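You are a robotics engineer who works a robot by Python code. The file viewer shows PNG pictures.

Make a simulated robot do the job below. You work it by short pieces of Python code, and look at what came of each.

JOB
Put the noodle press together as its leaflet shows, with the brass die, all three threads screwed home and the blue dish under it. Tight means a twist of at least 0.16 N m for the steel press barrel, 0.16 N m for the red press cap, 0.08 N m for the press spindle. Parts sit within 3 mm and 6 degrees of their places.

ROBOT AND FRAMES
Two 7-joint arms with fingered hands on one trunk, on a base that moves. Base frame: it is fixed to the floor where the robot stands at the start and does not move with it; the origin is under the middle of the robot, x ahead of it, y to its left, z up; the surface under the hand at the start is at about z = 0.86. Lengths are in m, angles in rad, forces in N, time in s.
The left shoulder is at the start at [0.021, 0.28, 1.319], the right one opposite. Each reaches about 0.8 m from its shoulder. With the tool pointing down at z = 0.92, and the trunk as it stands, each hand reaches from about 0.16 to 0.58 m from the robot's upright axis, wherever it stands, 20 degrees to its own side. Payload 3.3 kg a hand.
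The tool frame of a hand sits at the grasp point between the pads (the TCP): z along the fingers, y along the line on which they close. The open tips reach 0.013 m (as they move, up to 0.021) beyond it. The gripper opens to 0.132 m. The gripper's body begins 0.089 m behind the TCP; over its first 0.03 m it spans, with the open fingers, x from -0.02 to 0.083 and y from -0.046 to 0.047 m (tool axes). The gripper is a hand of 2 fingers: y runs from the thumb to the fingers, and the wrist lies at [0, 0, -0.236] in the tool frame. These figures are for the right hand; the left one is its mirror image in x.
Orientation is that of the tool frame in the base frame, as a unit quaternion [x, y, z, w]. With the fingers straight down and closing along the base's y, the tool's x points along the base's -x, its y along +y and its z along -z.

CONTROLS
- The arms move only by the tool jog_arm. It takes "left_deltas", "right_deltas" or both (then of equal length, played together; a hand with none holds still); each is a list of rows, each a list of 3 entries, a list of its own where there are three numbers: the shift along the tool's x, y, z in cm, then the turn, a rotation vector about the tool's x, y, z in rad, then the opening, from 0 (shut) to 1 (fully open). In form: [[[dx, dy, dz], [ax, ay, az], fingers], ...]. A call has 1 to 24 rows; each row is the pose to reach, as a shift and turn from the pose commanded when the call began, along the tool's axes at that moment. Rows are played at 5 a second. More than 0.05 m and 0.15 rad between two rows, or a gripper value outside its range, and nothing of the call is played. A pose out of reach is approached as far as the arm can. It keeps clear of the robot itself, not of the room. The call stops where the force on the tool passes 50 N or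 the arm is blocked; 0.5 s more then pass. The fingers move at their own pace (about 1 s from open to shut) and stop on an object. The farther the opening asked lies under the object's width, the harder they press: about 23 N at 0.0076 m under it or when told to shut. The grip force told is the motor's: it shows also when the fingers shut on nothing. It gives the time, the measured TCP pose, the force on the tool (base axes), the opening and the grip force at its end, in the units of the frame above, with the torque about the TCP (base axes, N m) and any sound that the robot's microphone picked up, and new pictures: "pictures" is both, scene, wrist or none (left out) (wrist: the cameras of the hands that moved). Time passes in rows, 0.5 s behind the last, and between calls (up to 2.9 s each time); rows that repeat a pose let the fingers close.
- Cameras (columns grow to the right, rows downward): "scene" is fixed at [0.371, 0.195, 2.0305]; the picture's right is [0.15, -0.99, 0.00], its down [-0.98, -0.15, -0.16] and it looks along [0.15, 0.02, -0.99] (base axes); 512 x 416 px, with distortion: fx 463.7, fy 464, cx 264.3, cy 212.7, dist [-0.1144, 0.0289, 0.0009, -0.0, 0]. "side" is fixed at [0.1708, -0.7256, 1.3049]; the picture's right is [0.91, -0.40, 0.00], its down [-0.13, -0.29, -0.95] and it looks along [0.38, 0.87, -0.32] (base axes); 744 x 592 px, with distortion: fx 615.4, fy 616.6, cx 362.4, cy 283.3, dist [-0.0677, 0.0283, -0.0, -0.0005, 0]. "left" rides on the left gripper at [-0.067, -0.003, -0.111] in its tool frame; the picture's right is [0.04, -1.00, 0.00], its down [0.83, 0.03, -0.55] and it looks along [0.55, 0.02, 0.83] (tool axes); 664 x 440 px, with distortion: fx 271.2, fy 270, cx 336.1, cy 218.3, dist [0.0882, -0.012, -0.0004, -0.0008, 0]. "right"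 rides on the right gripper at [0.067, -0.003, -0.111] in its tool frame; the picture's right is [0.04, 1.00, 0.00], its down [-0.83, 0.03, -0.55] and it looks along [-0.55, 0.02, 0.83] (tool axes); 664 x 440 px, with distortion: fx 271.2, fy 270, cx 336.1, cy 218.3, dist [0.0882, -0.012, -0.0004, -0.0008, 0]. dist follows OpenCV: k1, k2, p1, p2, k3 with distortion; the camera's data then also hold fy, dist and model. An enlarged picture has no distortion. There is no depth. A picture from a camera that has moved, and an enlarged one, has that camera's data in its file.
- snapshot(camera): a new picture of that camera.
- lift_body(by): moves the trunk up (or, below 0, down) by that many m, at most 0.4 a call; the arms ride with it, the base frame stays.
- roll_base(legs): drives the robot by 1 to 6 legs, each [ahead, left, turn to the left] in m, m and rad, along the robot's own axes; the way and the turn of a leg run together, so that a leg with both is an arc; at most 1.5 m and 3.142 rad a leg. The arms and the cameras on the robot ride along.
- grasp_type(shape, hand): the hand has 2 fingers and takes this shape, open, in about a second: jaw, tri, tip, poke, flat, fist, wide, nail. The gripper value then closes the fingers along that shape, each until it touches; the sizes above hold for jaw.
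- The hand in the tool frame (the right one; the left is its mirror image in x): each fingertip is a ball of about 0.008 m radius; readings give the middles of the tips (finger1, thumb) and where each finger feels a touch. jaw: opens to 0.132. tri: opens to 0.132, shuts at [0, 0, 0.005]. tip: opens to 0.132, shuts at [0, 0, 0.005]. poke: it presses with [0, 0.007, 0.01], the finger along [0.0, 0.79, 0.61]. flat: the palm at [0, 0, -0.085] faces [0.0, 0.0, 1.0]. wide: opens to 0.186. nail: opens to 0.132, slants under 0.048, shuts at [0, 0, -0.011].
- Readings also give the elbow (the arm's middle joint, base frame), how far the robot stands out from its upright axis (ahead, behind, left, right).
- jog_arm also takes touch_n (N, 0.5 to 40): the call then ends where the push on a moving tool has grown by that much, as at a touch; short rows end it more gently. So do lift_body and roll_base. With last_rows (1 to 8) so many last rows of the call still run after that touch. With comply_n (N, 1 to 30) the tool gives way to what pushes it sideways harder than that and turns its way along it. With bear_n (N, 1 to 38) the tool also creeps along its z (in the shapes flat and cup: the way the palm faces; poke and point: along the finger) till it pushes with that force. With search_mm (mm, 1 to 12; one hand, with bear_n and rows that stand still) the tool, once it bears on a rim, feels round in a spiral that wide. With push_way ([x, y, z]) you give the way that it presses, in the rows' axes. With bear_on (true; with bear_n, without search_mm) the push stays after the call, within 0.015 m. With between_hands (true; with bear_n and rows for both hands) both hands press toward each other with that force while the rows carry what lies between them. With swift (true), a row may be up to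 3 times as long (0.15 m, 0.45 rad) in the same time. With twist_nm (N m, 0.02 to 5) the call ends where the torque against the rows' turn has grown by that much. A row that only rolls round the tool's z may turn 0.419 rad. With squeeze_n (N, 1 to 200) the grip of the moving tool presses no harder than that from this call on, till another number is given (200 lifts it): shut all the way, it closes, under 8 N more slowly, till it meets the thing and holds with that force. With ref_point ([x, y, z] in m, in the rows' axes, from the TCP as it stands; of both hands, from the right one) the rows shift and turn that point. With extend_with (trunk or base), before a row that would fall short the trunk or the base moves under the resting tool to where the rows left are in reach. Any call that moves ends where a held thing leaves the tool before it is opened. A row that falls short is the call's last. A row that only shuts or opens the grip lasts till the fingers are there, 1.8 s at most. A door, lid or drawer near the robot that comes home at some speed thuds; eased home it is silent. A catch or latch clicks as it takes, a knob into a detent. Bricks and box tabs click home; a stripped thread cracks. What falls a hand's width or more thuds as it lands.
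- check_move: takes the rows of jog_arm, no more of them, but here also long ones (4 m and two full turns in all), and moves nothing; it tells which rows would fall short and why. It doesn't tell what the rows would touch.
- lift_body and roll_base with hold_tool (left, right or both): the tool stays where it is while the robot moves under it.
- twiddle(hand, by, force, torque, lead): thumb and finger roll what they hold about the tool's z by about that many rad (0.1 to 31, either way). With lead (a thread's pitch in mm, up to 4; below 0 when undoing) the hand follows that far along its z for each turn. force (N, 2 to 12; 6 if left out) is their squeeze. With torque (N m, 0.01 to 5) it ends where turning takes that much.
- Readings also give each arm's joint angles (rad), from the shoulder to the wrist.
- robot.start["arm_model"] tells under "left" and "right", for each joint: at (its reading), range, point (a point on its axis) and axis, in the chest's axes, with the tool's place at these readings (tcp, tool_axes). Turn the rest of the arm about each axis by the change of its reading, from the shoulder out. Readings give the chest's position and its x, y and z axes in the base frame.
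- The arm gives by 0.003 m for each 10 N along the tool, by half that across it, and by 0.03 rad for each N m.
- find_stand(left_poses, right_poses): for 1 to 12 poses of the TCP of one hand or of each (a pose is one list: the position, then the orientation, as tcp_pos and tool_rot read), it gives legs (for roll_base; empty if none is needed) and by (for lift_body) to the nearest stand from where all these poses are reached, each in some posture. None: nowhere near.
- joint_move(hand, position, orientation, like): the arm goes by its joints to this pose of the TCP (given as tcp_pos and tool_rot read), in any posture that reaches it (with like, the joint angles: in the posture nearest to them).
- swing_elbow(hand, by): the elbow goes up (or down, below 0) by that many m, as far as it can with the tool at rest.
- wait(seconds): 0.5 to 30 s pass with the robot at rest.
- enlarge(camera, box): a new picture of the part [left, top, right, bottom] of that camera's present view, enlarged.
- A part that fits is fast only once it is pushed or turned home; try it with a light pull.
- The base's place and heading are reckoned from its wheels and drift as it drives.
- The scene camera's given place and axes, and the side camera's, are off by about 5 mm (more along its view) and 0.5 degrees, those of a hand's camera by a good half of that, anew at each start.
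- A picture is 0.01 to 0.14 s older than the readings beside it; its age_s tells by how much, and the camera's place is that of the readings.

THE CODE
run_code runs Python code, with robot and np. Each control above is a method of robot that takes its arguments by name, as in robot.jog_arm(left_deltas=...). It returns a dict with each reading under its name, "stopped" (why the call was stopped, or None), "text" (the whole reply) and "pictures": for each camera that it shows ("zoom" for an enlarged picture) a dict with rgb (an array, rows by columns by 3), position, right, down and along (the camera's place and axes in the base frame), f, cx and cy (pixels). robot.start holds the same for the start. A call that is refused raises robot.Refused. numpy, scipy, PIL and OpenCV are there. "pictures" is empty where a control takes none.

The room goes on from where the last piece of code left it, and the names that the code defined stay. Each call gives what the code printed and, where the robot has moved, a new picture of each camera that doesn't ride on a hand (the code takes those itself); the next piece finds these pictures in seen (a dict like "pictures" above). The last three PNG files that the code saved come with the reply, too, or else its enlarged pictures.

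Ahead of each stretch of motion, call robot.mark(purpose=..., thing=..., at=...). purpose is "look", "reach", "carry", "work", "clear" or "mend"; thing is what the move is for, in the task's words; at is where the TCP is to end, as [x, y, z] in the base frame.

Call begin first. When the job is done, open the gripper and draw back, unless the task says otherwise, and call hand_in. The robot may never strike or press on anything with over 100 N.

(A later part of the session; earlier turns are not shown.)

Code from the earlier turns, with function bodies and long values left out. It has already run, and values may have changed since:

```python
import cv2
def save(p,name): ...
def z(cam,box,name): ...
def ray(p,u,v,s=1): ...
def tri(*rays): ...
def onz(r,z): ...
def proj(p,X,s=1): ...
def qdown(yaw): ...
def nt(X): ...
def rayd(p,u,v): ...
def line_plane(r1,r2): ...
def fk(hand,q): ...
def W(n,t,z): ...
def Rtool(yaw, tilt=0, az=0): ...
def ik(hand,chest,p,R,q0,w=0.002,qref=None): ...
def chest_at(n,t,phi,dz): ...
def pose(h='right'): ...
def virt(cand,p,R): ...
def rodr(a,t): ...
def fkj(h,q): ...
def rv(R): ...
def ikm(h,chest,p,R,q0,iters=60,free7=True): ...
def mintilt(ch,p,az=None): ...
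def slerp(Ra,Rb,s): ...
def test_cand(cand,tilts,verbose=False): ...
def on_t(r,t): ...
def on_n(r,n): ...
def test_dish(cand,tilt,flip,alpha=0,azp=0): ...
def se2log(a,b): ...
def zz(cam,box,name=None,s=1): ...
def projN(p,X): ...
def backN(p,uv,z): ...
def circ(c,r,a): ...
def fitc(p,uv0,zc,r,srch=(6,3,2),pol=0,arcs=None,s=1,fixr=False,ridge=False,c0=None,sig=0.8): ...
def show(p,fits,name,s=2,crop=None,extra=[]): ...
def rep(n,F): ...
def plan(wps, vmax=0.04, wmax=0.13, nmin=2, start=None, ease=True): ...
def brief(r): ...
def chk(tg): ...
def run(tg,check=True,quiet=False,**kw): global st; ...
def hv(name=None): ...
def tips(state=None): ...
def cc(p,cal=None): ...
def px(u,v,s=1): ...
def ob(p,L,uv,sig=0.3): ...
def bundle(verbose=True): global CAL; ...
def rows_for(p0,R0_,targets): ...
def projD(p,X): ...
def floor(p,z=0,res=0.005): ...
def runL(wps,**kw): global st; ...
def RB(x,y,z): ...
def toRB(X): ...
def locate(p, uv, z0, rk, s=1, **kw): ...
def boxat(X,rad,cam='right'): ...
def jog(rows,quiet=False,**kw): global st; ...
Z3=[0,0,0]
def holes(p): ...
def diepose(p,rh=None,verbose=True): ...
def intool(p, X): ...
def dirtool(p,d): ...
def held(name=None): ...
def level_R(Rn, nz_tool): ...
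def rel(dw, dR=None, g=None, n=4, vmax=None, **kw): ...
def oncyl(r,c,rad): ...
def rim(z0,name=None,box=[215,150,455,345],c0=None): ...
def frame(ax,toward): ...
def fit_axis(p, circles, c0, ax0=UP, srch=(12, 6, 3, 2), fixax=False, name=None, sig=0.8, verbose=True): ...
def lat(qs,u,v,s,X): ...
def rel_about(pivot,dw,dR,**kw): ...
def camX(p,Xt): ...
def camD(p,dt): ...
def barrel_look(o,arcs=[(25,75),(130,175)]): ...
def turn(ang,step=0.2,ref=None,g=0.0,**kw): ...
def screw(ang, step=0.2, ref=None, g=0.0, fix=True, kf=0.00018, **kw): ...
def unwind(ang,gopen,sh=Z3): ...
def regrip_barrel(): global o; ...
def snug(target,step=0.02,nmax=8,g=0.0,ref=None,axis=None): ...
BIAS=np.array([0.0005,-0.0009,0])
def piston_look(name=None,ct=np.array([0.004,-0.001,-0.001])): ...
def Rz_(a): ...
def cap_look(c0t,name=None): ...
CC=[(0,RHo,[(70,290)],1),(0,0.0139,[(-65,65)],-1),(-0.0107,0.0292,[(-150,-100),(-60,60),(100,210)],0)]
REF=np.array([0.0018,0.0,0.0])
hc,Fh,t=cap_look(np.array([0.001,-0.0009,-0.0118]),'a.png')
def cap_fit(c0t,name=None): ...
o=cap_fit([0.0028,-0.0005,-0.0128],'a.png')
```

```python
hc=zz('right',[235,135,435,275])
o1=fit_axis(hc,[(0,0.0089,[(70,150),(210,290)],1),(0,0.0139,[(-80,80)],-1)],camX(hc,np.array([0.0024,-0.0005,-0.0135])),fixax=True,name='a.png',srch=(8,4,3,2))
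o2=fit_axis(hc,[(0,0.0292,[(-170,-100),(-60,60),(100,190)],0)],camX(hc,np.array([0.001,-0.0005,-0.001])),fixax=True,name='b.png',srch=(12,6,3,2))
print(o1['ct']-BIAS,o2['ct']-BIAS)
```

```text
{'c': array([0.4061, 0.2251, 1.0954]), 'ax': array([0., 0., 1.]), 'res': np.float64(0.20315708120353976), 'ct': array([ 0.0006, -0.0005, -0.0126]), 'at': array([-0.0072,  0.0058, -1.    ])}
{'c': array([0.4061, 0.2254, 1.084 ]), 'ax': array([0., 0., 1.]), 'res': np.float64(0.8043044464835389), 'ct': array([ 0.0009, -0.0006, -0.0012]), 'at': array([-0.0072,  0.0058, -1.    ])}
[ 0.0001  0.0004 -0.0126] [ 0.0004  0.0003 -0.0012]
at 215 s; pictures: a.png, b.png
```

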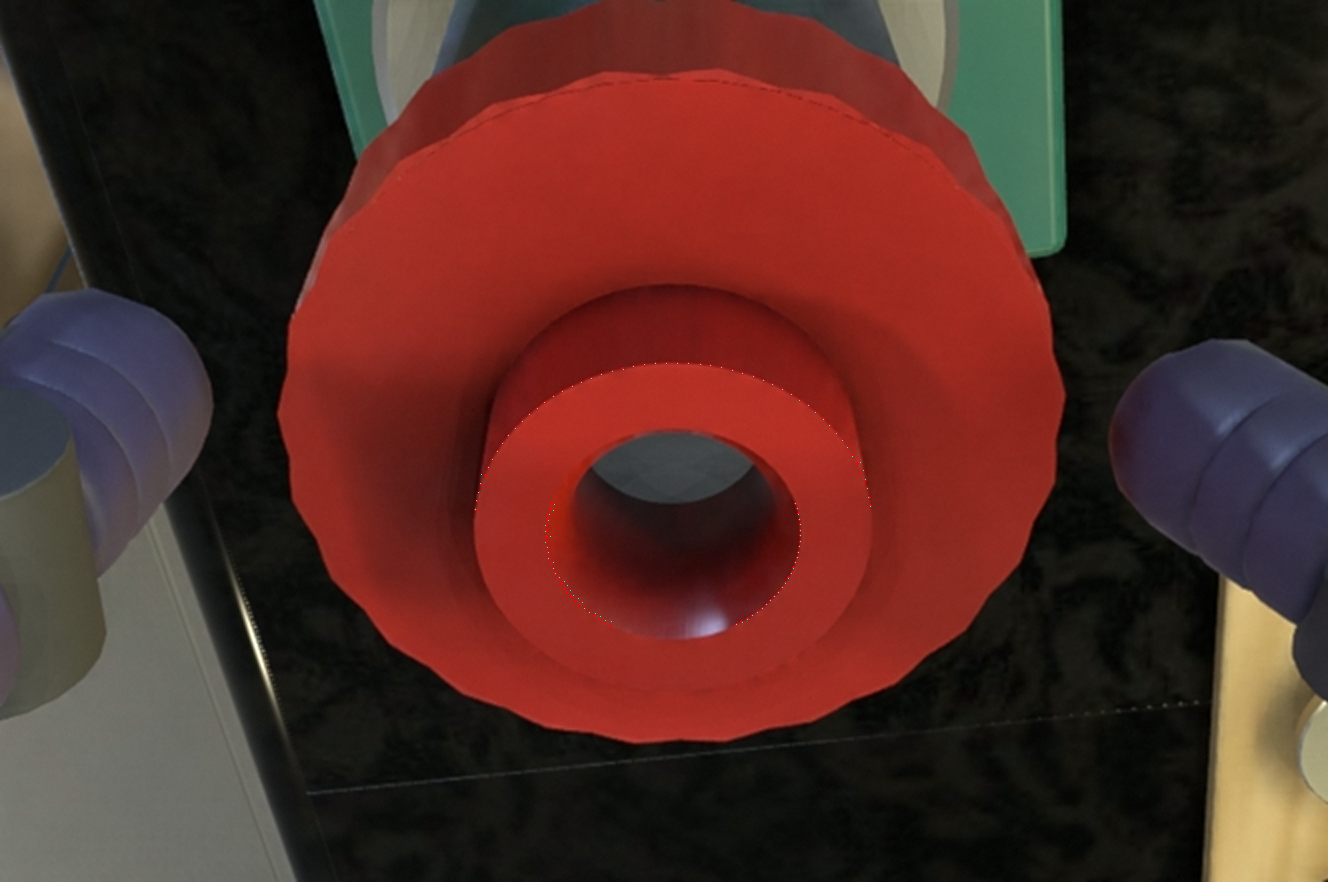

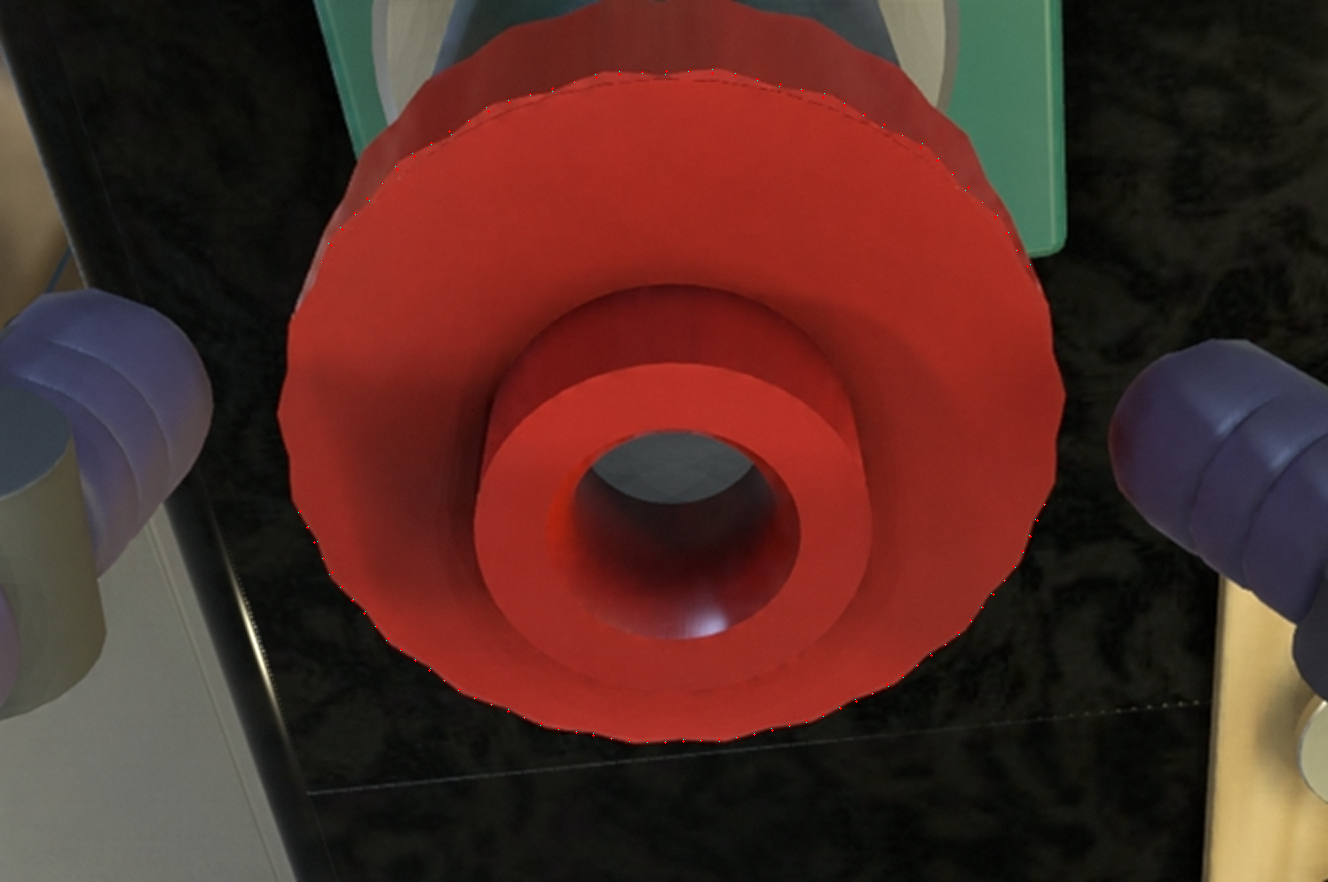

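```python
CC=[(0,0.0089,[(70,150),(210,290)],1),(0,0.0139,[(-80,80)],-1),(-0.0114,0.0292,[(-170,-100),(-60,60),(100,190)],0)]
r=jog([(Z3,Z3,0.0)],squeeze_n=16)
REF=np.array([0.0004,0.0,0.0])
r=screw(2.85,step=0.125,ref=REF,bear_n=3,twist_nm=0.17)
if not r['stopped']: r=screw(2.85,step=0.125,ref=REF,bear_n=3,twist_nm=0.17)
sp=zz('side',[215,180,295,255],'b.png',1.5)
```

```text
t 216.0 stopped: None | tcp [0.4064 0.2251 1.0811] nt [0.4404 0.148 ] z-axis [ 0.0071 -0.0043 -1.    ] yaw -90.5
   F [0.1, 0.0, -0.3] M [0.01, -0.05, 0.02] w 0.0534 grip 16.3 q [1.998, 0.276, -2.314, 1.346, -1.052, 0.525, -2.623] elbow [ 0.3921 -0.0527  1.4511]
    right_mean force: [0.11, -0.33, -0.06]
    right_fingertips: [[-0.0002, 0.0347, 0.0046], [-0.0001, -0.0336, 0.0045]]
    right_touch: [[0.0, 0.0299, 0.005], [0.001, -0.0288, 0.0042]]
    right joints allow a turn about the tool's z of: [5.76, -0.524]
t 221.1 stopped: None | tcp [0.4057 0.2293 1.0785] nt [0.4404 0.1523] z-axis [-0.002  0.004 -1.   ] yaw 106.4
   F [-0.7, 3.5, 2.5] M [0.02, 0.04, 0.06] w 0.0536 grip 15.7 q [1.756, 0.356, -1.798, 1.169, -1.482, 0.222, -0.026] elbow [ 0.4083 -0.0562  1.3951]
    right_fingertips: [[0.0004, 0.034, 0.0048], [-0.0002, -0.0353, 0.0039]]
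    right_touch: [[-0.0001, 0.0283, 0.0052], [0.0017, -0.031, 0.0042]]
    right joints allow a turn about the tool's z of: [2.967, -3.316]
t 226.1 stopped: None | tcp [0.4098 0.2257 1.078 ] nt [0.4438 0.148 ] z-axis [ 0.  0. -1.] yaw -56.8
   F [0.5, -2.1, 2.5] M [0.02, -0.06, 0.02] w 0.0535 grip 16.1 q [1.751, 0.356, -1.796, 1.166, -1.485, 0.215, 2.817] elbow [ 0.4092 -0.0556  1.3934]
    right_fingertips: [[0.0, 0.0354, 0.0054], [-0.0002, -0.0353, 0.0039]]
    right_touch: [[0.0006, 0.0302, 0.0048], [0.0013, -0.0292, 0.0038]]
    right joints allow a turn about the tool's z of: [0.175, -6.109]
at 226 s; pictures: scene, side, b.png
```

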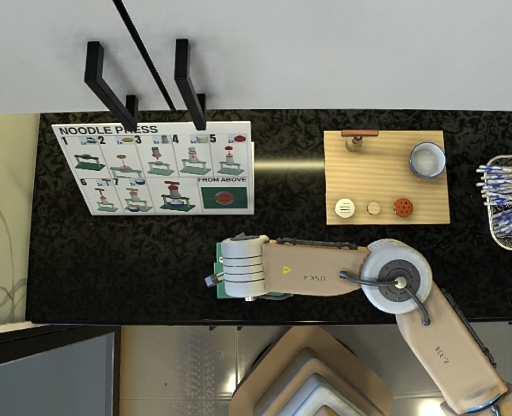

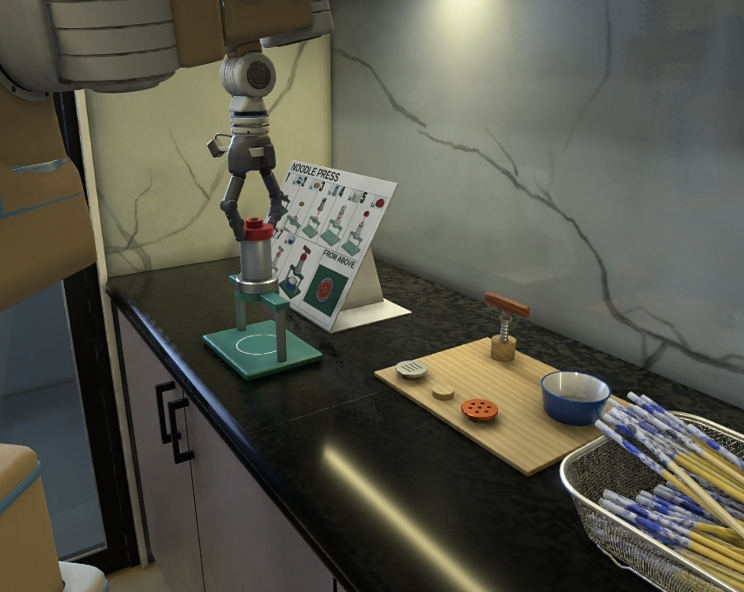

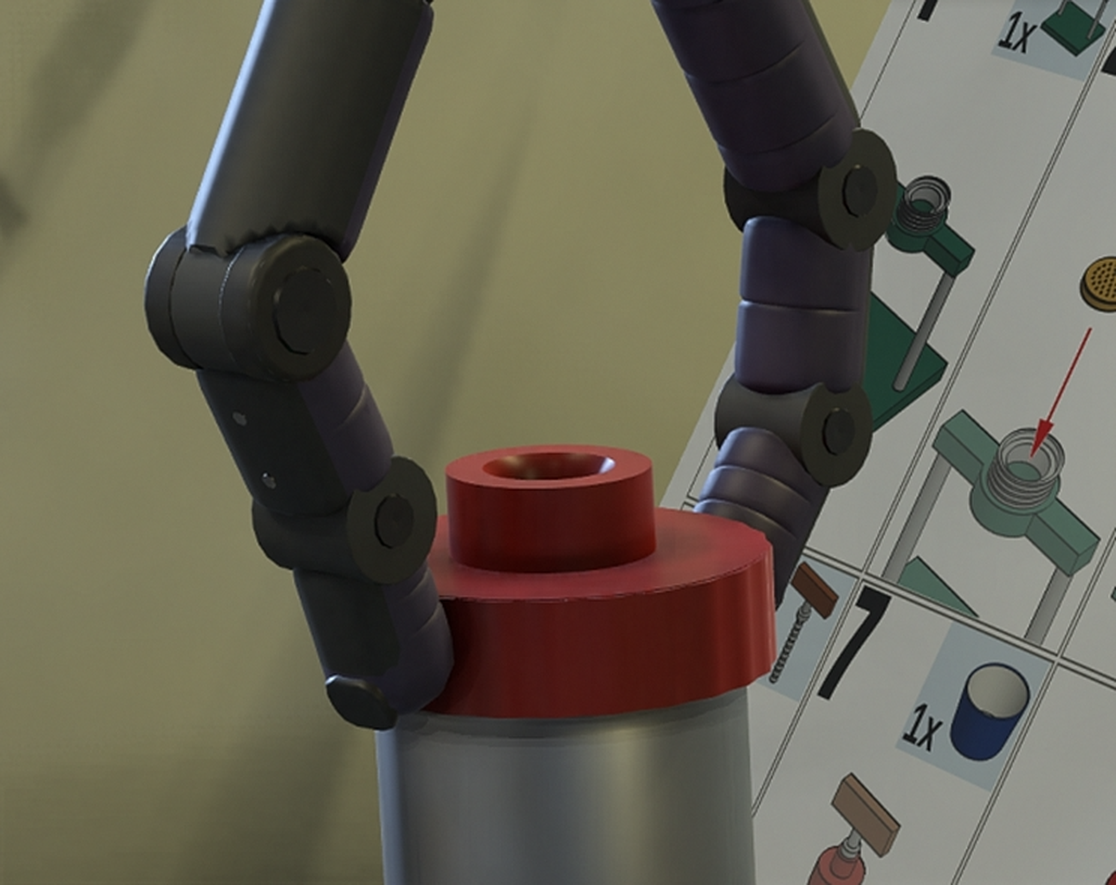

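```python
r=unwind(5.7,0.54,sh=np.array([0.0,0,-0.1]))
o=cap_fit([0.001,-0.0005,-0.0125]); print(o['ct']-BIAS)
```

```text
t 229.6 stopped: None | tcp [0.4079 0.2271 1.0778] nt [0.4422 0.1497] z-axis [-0.0042 -0.0042 -1.    ] yaw -90.1
   F [-1.5, -0.8, 1.0] M [-0.01, -0.03, 0.0] w 0.0704 grip 0.1 q [1.983, 0.281, -2.304, 1.332, -1.052, 0.525, -2.641] elbow [ 0.3917 -0.0505  1.4491]
    right_fingertips: [[0.0005, 0.0446, 0.005], [0.0003, -0.0438, 0.0042]]
    right joints allow a turn about the tool's z of: [5.76, -0.524]
{'c': array([0.4058, 0.2265, 1.0935]), 'ax': array([0., 0., 1.]), 'res': np.float64(0.5069887959335393), 'ct': array([-0.0007, -0.0002, -0.0136]), 'at': array([-0.0034, -0.0055, -1.    ])}
[-0.0012  0.0007 -0.0136]
at 230 s; pictures: scene, side, 433_zoom.png
```

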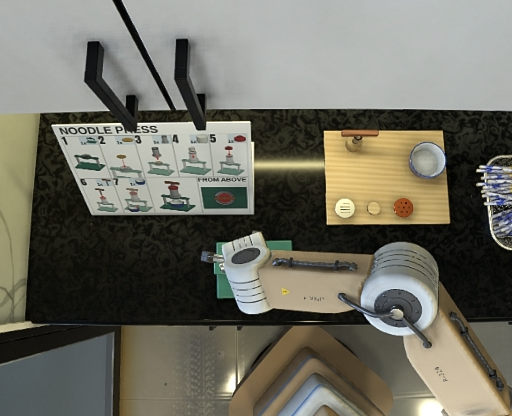

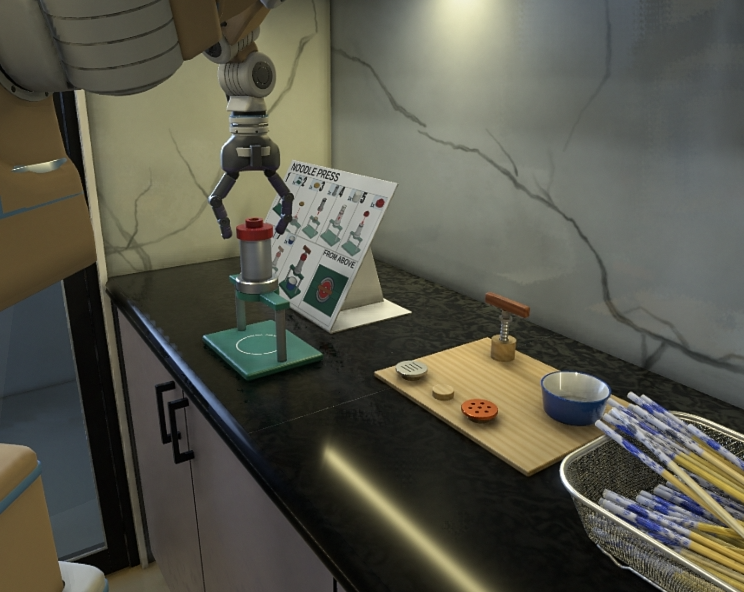

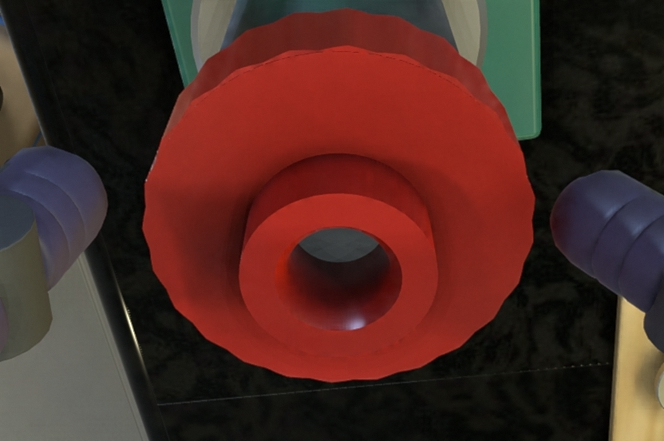

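```python
r=jog([(np.array([-0.1,0.05,0]),Z3,0.0)],squeeze_n=18)
REF=np.array([0.0002,0.0,0.0])
r=screw(2.85,step=0.125,ref=REF,bear_n=3,twist_nm=0.16)
if not r['stopped']: r=screw(2.85,step=0.125,ref=REF,bear_n=3,twist_nm=0.16)
sp=zz('side',[215,180,295,255],'b.png',1.5)
```

```text
t 230.3 stopped: None | tcp [0.4074 0.2255 1.0785] nt [0.4414 0.1483] z-axis [-0.0071 -0.0014 -1.    ] yaw -90.3
   F [0.0, -0.4, 1.1] M [0.0, -0.02, -0.02] w 0.0569 grip 2.9 q [1.984, 0.288, -2.302, 1.339, -1.054, 0.522, -2.637] elbow [ 0.3932 -0.0565  1.4498]
    right_fingertips: [[-0.0001, 0.0363, 0.0056], [-0.0004, -0.037, 0.0042]]
    right_touch: [[-0.0005, 0.0284, 0.0051], [-0.0001, -0.029, 0.004]]
    right joints allow a turn about the tool's z of: [5.76, -0.524]
t 235.3 stopped: None | tcp [0.4069 0.2286 1.0751] nt [0.4415 0.1514] z-axis [ 0. -0. -1.] yaw 106.5
   F [-1.9, 7.2, 2.8] M [0.04, -0.01, -0.01] w 0.0524 grip 18.4 q [1.747, 0.36, -1.794, 1.173, -1.48, 0.211, -0.026] elbow [ 0.4099 -0.053   1.3938]
    right_fingertips: [[0.0001, 0.0339, 0.0052], [0.0002, -0.0348, 0.0045]]
    right_touch: [[0.0001, 0.0283, 0.0053], [-0.0012, -0.0292, 0.0044]]
    right joints allow a turn about the tool's z of: [2.967, -3.316]
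t 240.3 stopped: None | tcp [0.4088 0.2262 1.074 ] nt [0.4429 0.1487] z-axis [-0.0073 -0.0051 -1.    ] yaw -56.9
   F [0.9, -2.4, 1.6] M [0.01, -0.06, 0.04] w 0.0525 grip 17.8 q [1.742, 0.354, -1.794, 1.152, -1.485, 0.216, 2.81] elbow [ 0.4084 -0.0535  1.3929]
    right_fingertips: [[0.0001, 0.0339, 0.0052], [-0.0003, -0.0338, 0.0037]]
    right_touch: [[-0.0006, 0.0287, 0.005], [-0.0003, -0.0285, 0.0038]]
    right joints allow a turn about the tool's z of: [0.175, -6.109]
at 240 s; pictures: scene, side, b.png
```

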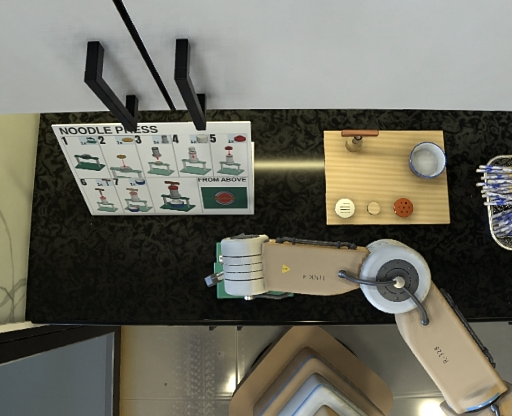

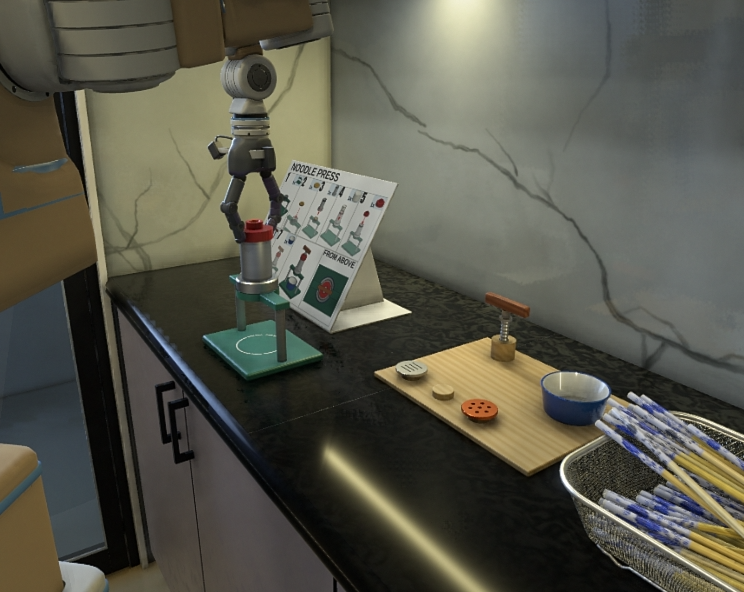

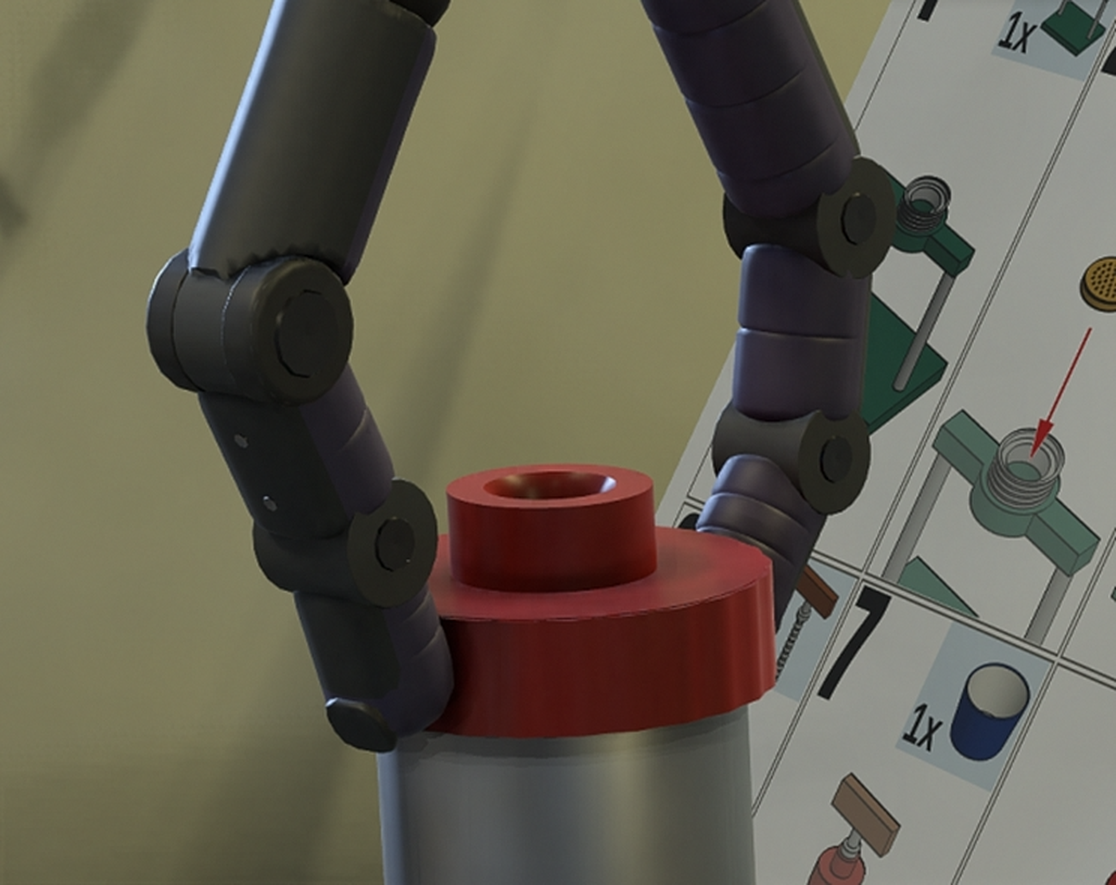

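```python
r=unwind(3.2,0.54,sh=np.array([0.0,0,-0.15]))
o=cap_fit([0.001,-0.0005,-0.013],'a.png'); print(o['ct']-BIAS)
```

```text
t 242.4 stopped: None | tcp [0.4087 0.2275 1.0753] nt [0.4431 0.15  ] z-axis [-0.009  -0.0045 -0.9999] yaw 126.6
   F [0.0, -0.8, 0.7] M [-0.02, 0.0, 0.01] w 0.0712 grip 0.1 q [1.937, 0.297, -2.225, 1.29, -1.134, 0.487, -0.197] elbow [ 0.3974 -0.0507  1.4365]
    right_fingertips: [[-0.0001, 0.0445, 0.0048], [0.0004, -0.045, 0.0046]]
    right joints allow a turn about the tool's z of: [3.316, -2.967]
{'c': array([0.4085, 0.2283, 1.0895]), 'ax': array([0., 0., 1.]), 'res': np.float64(0.23676715336478327), 'ct': array([-0.0012, -0.0003, -0.0131]), 'at': array([-0.0028,  0.0089, -0.9999])}
[-0.0017  0.0006 -0.0131]
at 242 s; pictures: scene, side, a.png
```

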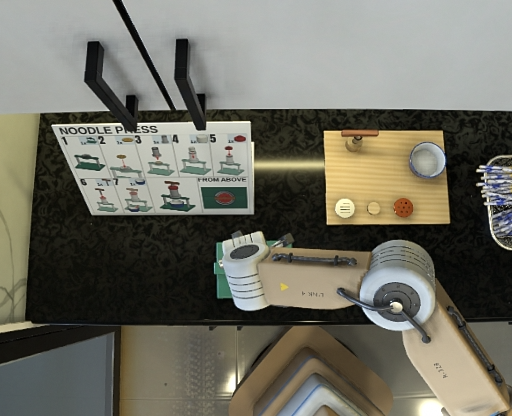

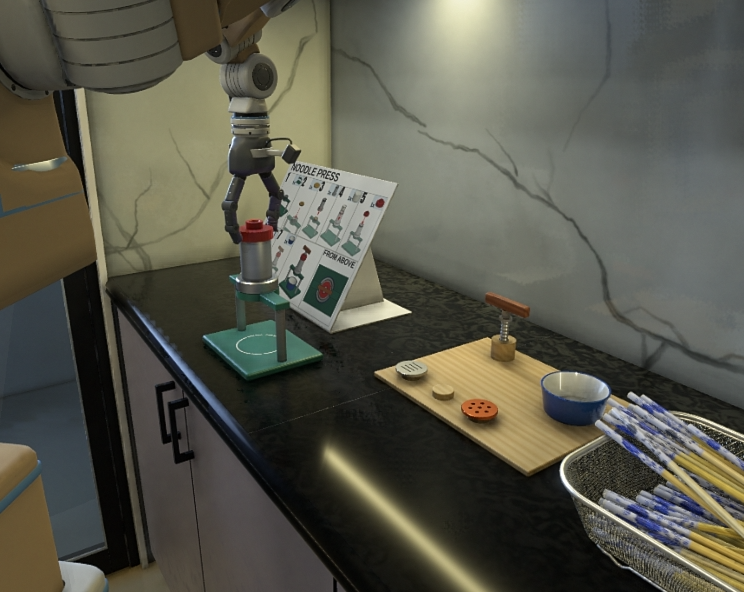

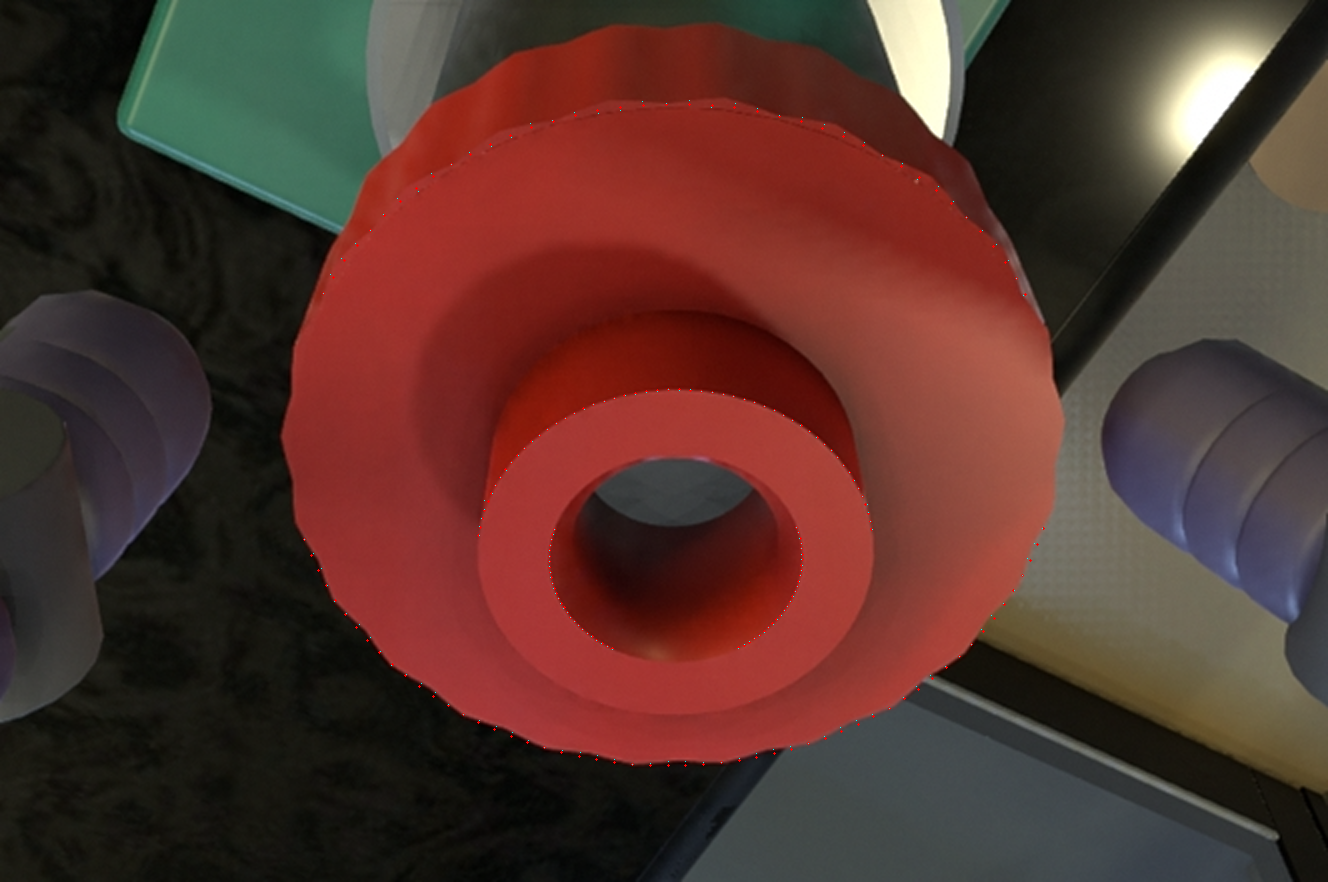

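```python
r=jog([(np.array([-0.13,0.05,0]),Z3,0.0)],squeeze_n=22)
rows=[(Z3,[0,0,x],0.0) for x in np.r_[np.arange(1,12)*0.125,1.375+np.arange(1,14)*0.06]]
r=jog(rows,bear_n=2,twist_nm=0.15)
sp=zz('side',[215,180,295,255],'b.png',1.5)
```

```text
t 243.1 stopped: None | tcp [0.4075 0.2283 1.0756] nt [0.442 0.151] z-axis [-0.0081 -0.0026 -1.    ] yaw 126.3
   F [0.2, 0.4, 0.1] M [0.0, -0.02, 0.02] w 0.0584 grip 0.1 q [1.937, 0.298, -2.22, 1.299, -1.134, 0.48, -0.185] elbow [ 0.3969 -0.0509  1.4381]
    right_fingertips: [[0.0008, 0.0375, 0.0048], [-0.0004, -0.0386, 0.0033]]
    right_touch: [-, [0.0019, -0.0302, 0.0052]]
    right joints allow a turn about the tool's z of: [3.316, -2.967]
t 247.3 stopped: stopped in row 18 (right hand): the torque grew by the amount asked; the commanded pose is now the measured one | tcp [0.4085 0.2284 1.0745] nt [0.443  0.1509] z-axis [-0.0048  0.003  -1.    ] yaw 27.0
   F [3.4, 1.0, 0.1] M [0.08, 0.03, 0.0] w 0.0524 grip 21.9 q [1.768, 0.354, -1.852, 1.185, -1.436, 0.25, 1.379] elbow [ 0.4066 -0.0548  1.398 ]
    right_fingertips: [[-0.0003, 0.0339, 0.0058], [0.001, -0.0356, 0.0035]]
    right_touch: [[-0.0007, 0.0292, 0.0047], [-0.0002, -0.0299, 0.004]]
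    right joints allow a turn about the tool's z of: [1.571, -4.712]
    stopped in row 18 (right hand): the torque grew by the amount asked; the commanded pose is now the measured one
at 247 s; pictures: scene, side, b.png
```

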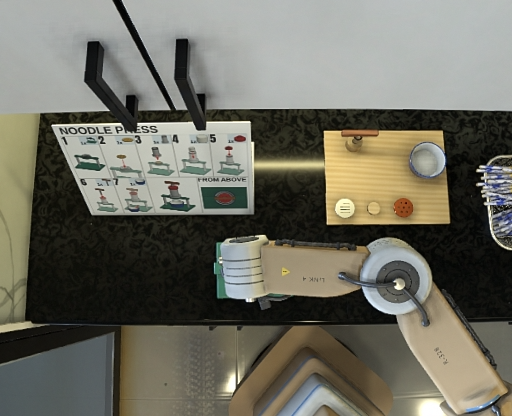

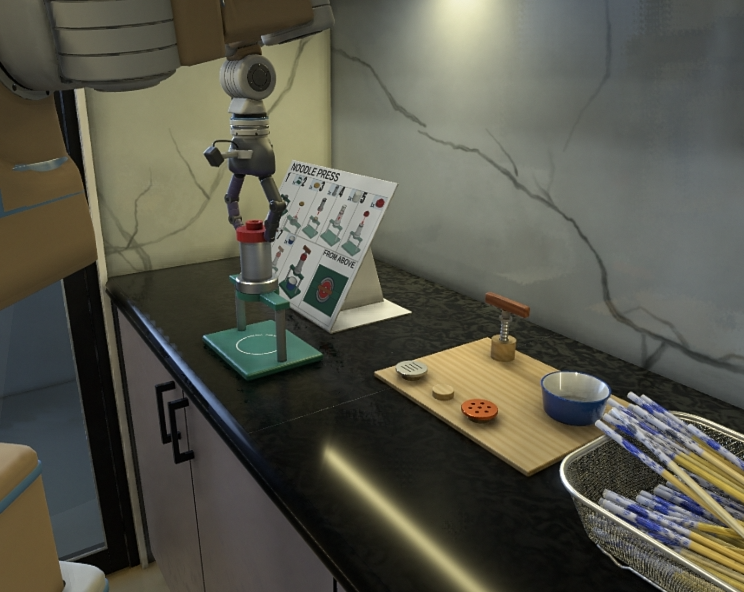

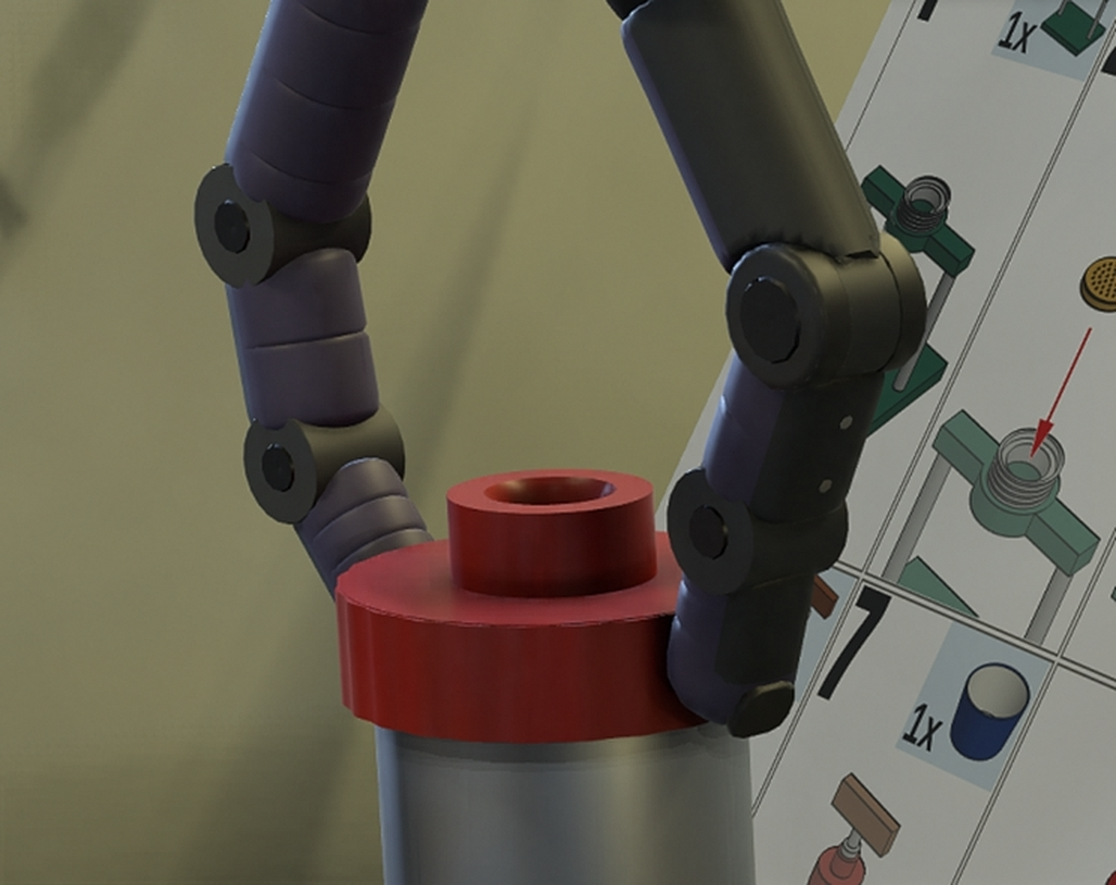

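```python
s0=zz('side',[195,240,335,385])
r=snug(0.23,step=0.02,nmax=6)
s1=zz('side',[195,240,335,385],'a.png',1.5)
g0=cv2.cvtColor(s0['rgb'],cv2.COLOR_RGB2GRAY).astype(np.float32); g1=cv2.cvtColor(s1['rgb'],cv2.COLOR_RGB2GRAY).astype(np.float32)
print(cv2.phaseCorrelate(g0[300:],g1[300:]))
```

```text
(np.float64(26.1), 0.19, [2.2, 0.7, 1.9], None)
(np.float64(25.0), 0.19, [2.1, 0.3, 0.9], None)
(np.float64(23.8), 0.21, [2.4, 1.2, 0.1], None)
(np.float64(22.7), 0.22, [1.1, 0.3, 1.2], None)
(np.float64(21.8), 0.28, [2.3, 0.4, 0.2], None)
((0.005926098414363423, 0.0055707536660634105), 0.9823966521538628)
at 251 s; pictures: scene, side, a.png
```

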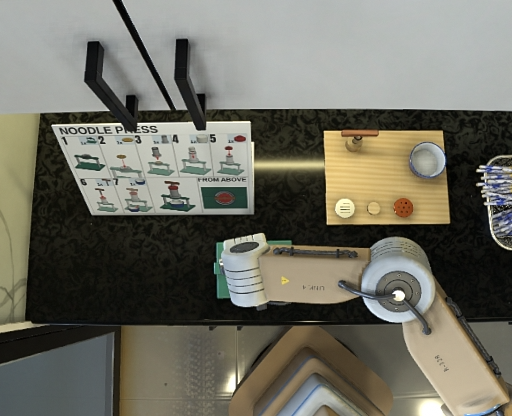

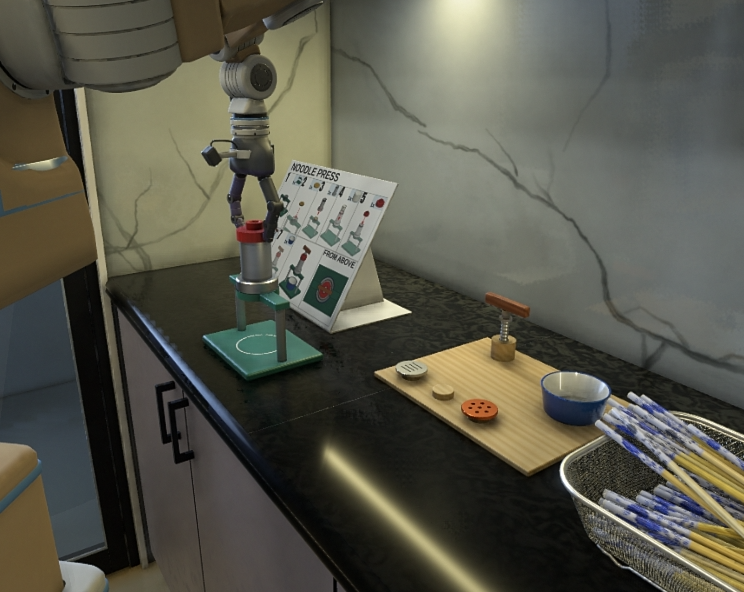

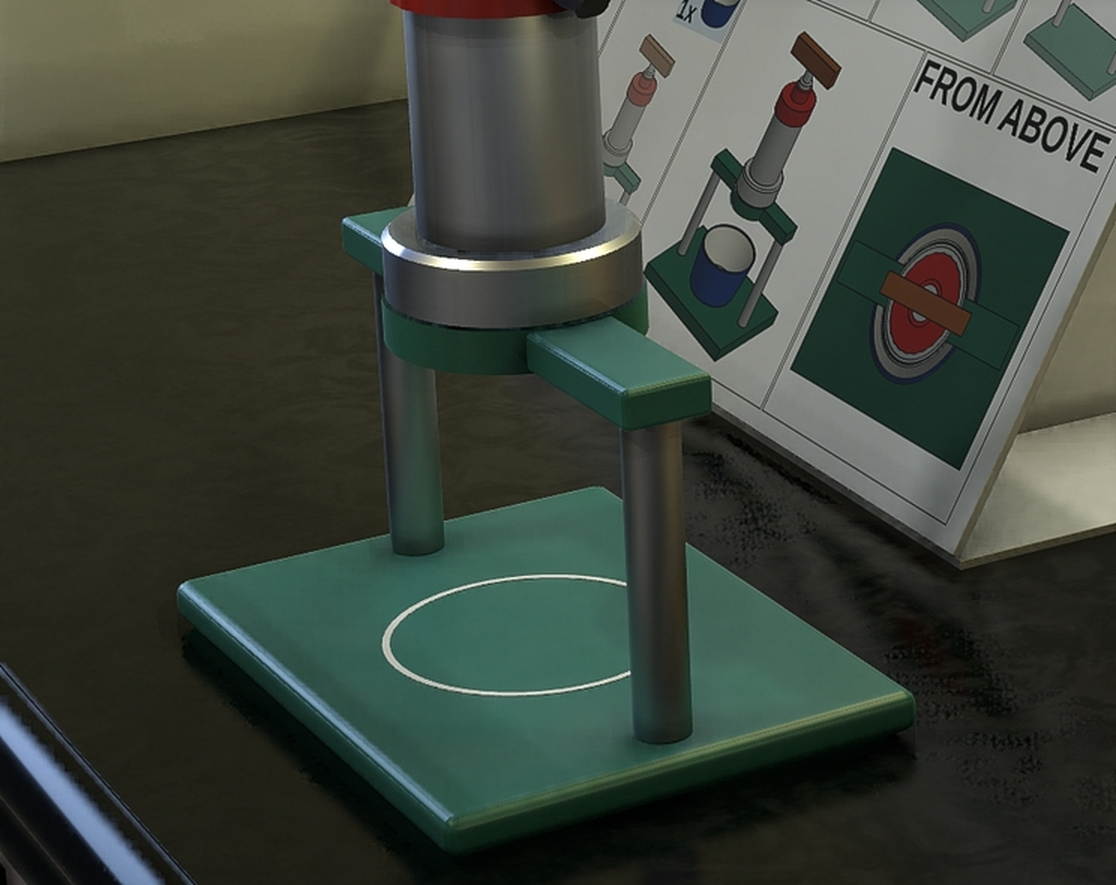

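```python
ps=zz('side',[465,280,555,370],'a.png',1.5)
pc=zz('scene',[325,115,395,170],'b.png',2)
pl=zz('scene',[85,175,255,220],'c.png',2)
print(ps['rgb'].shape,pc['rgb'].shape)
```

```text
(590, 744, 3) (416, 512, 3)
at 251 s; pictures: a.png, b.png, c.png
```

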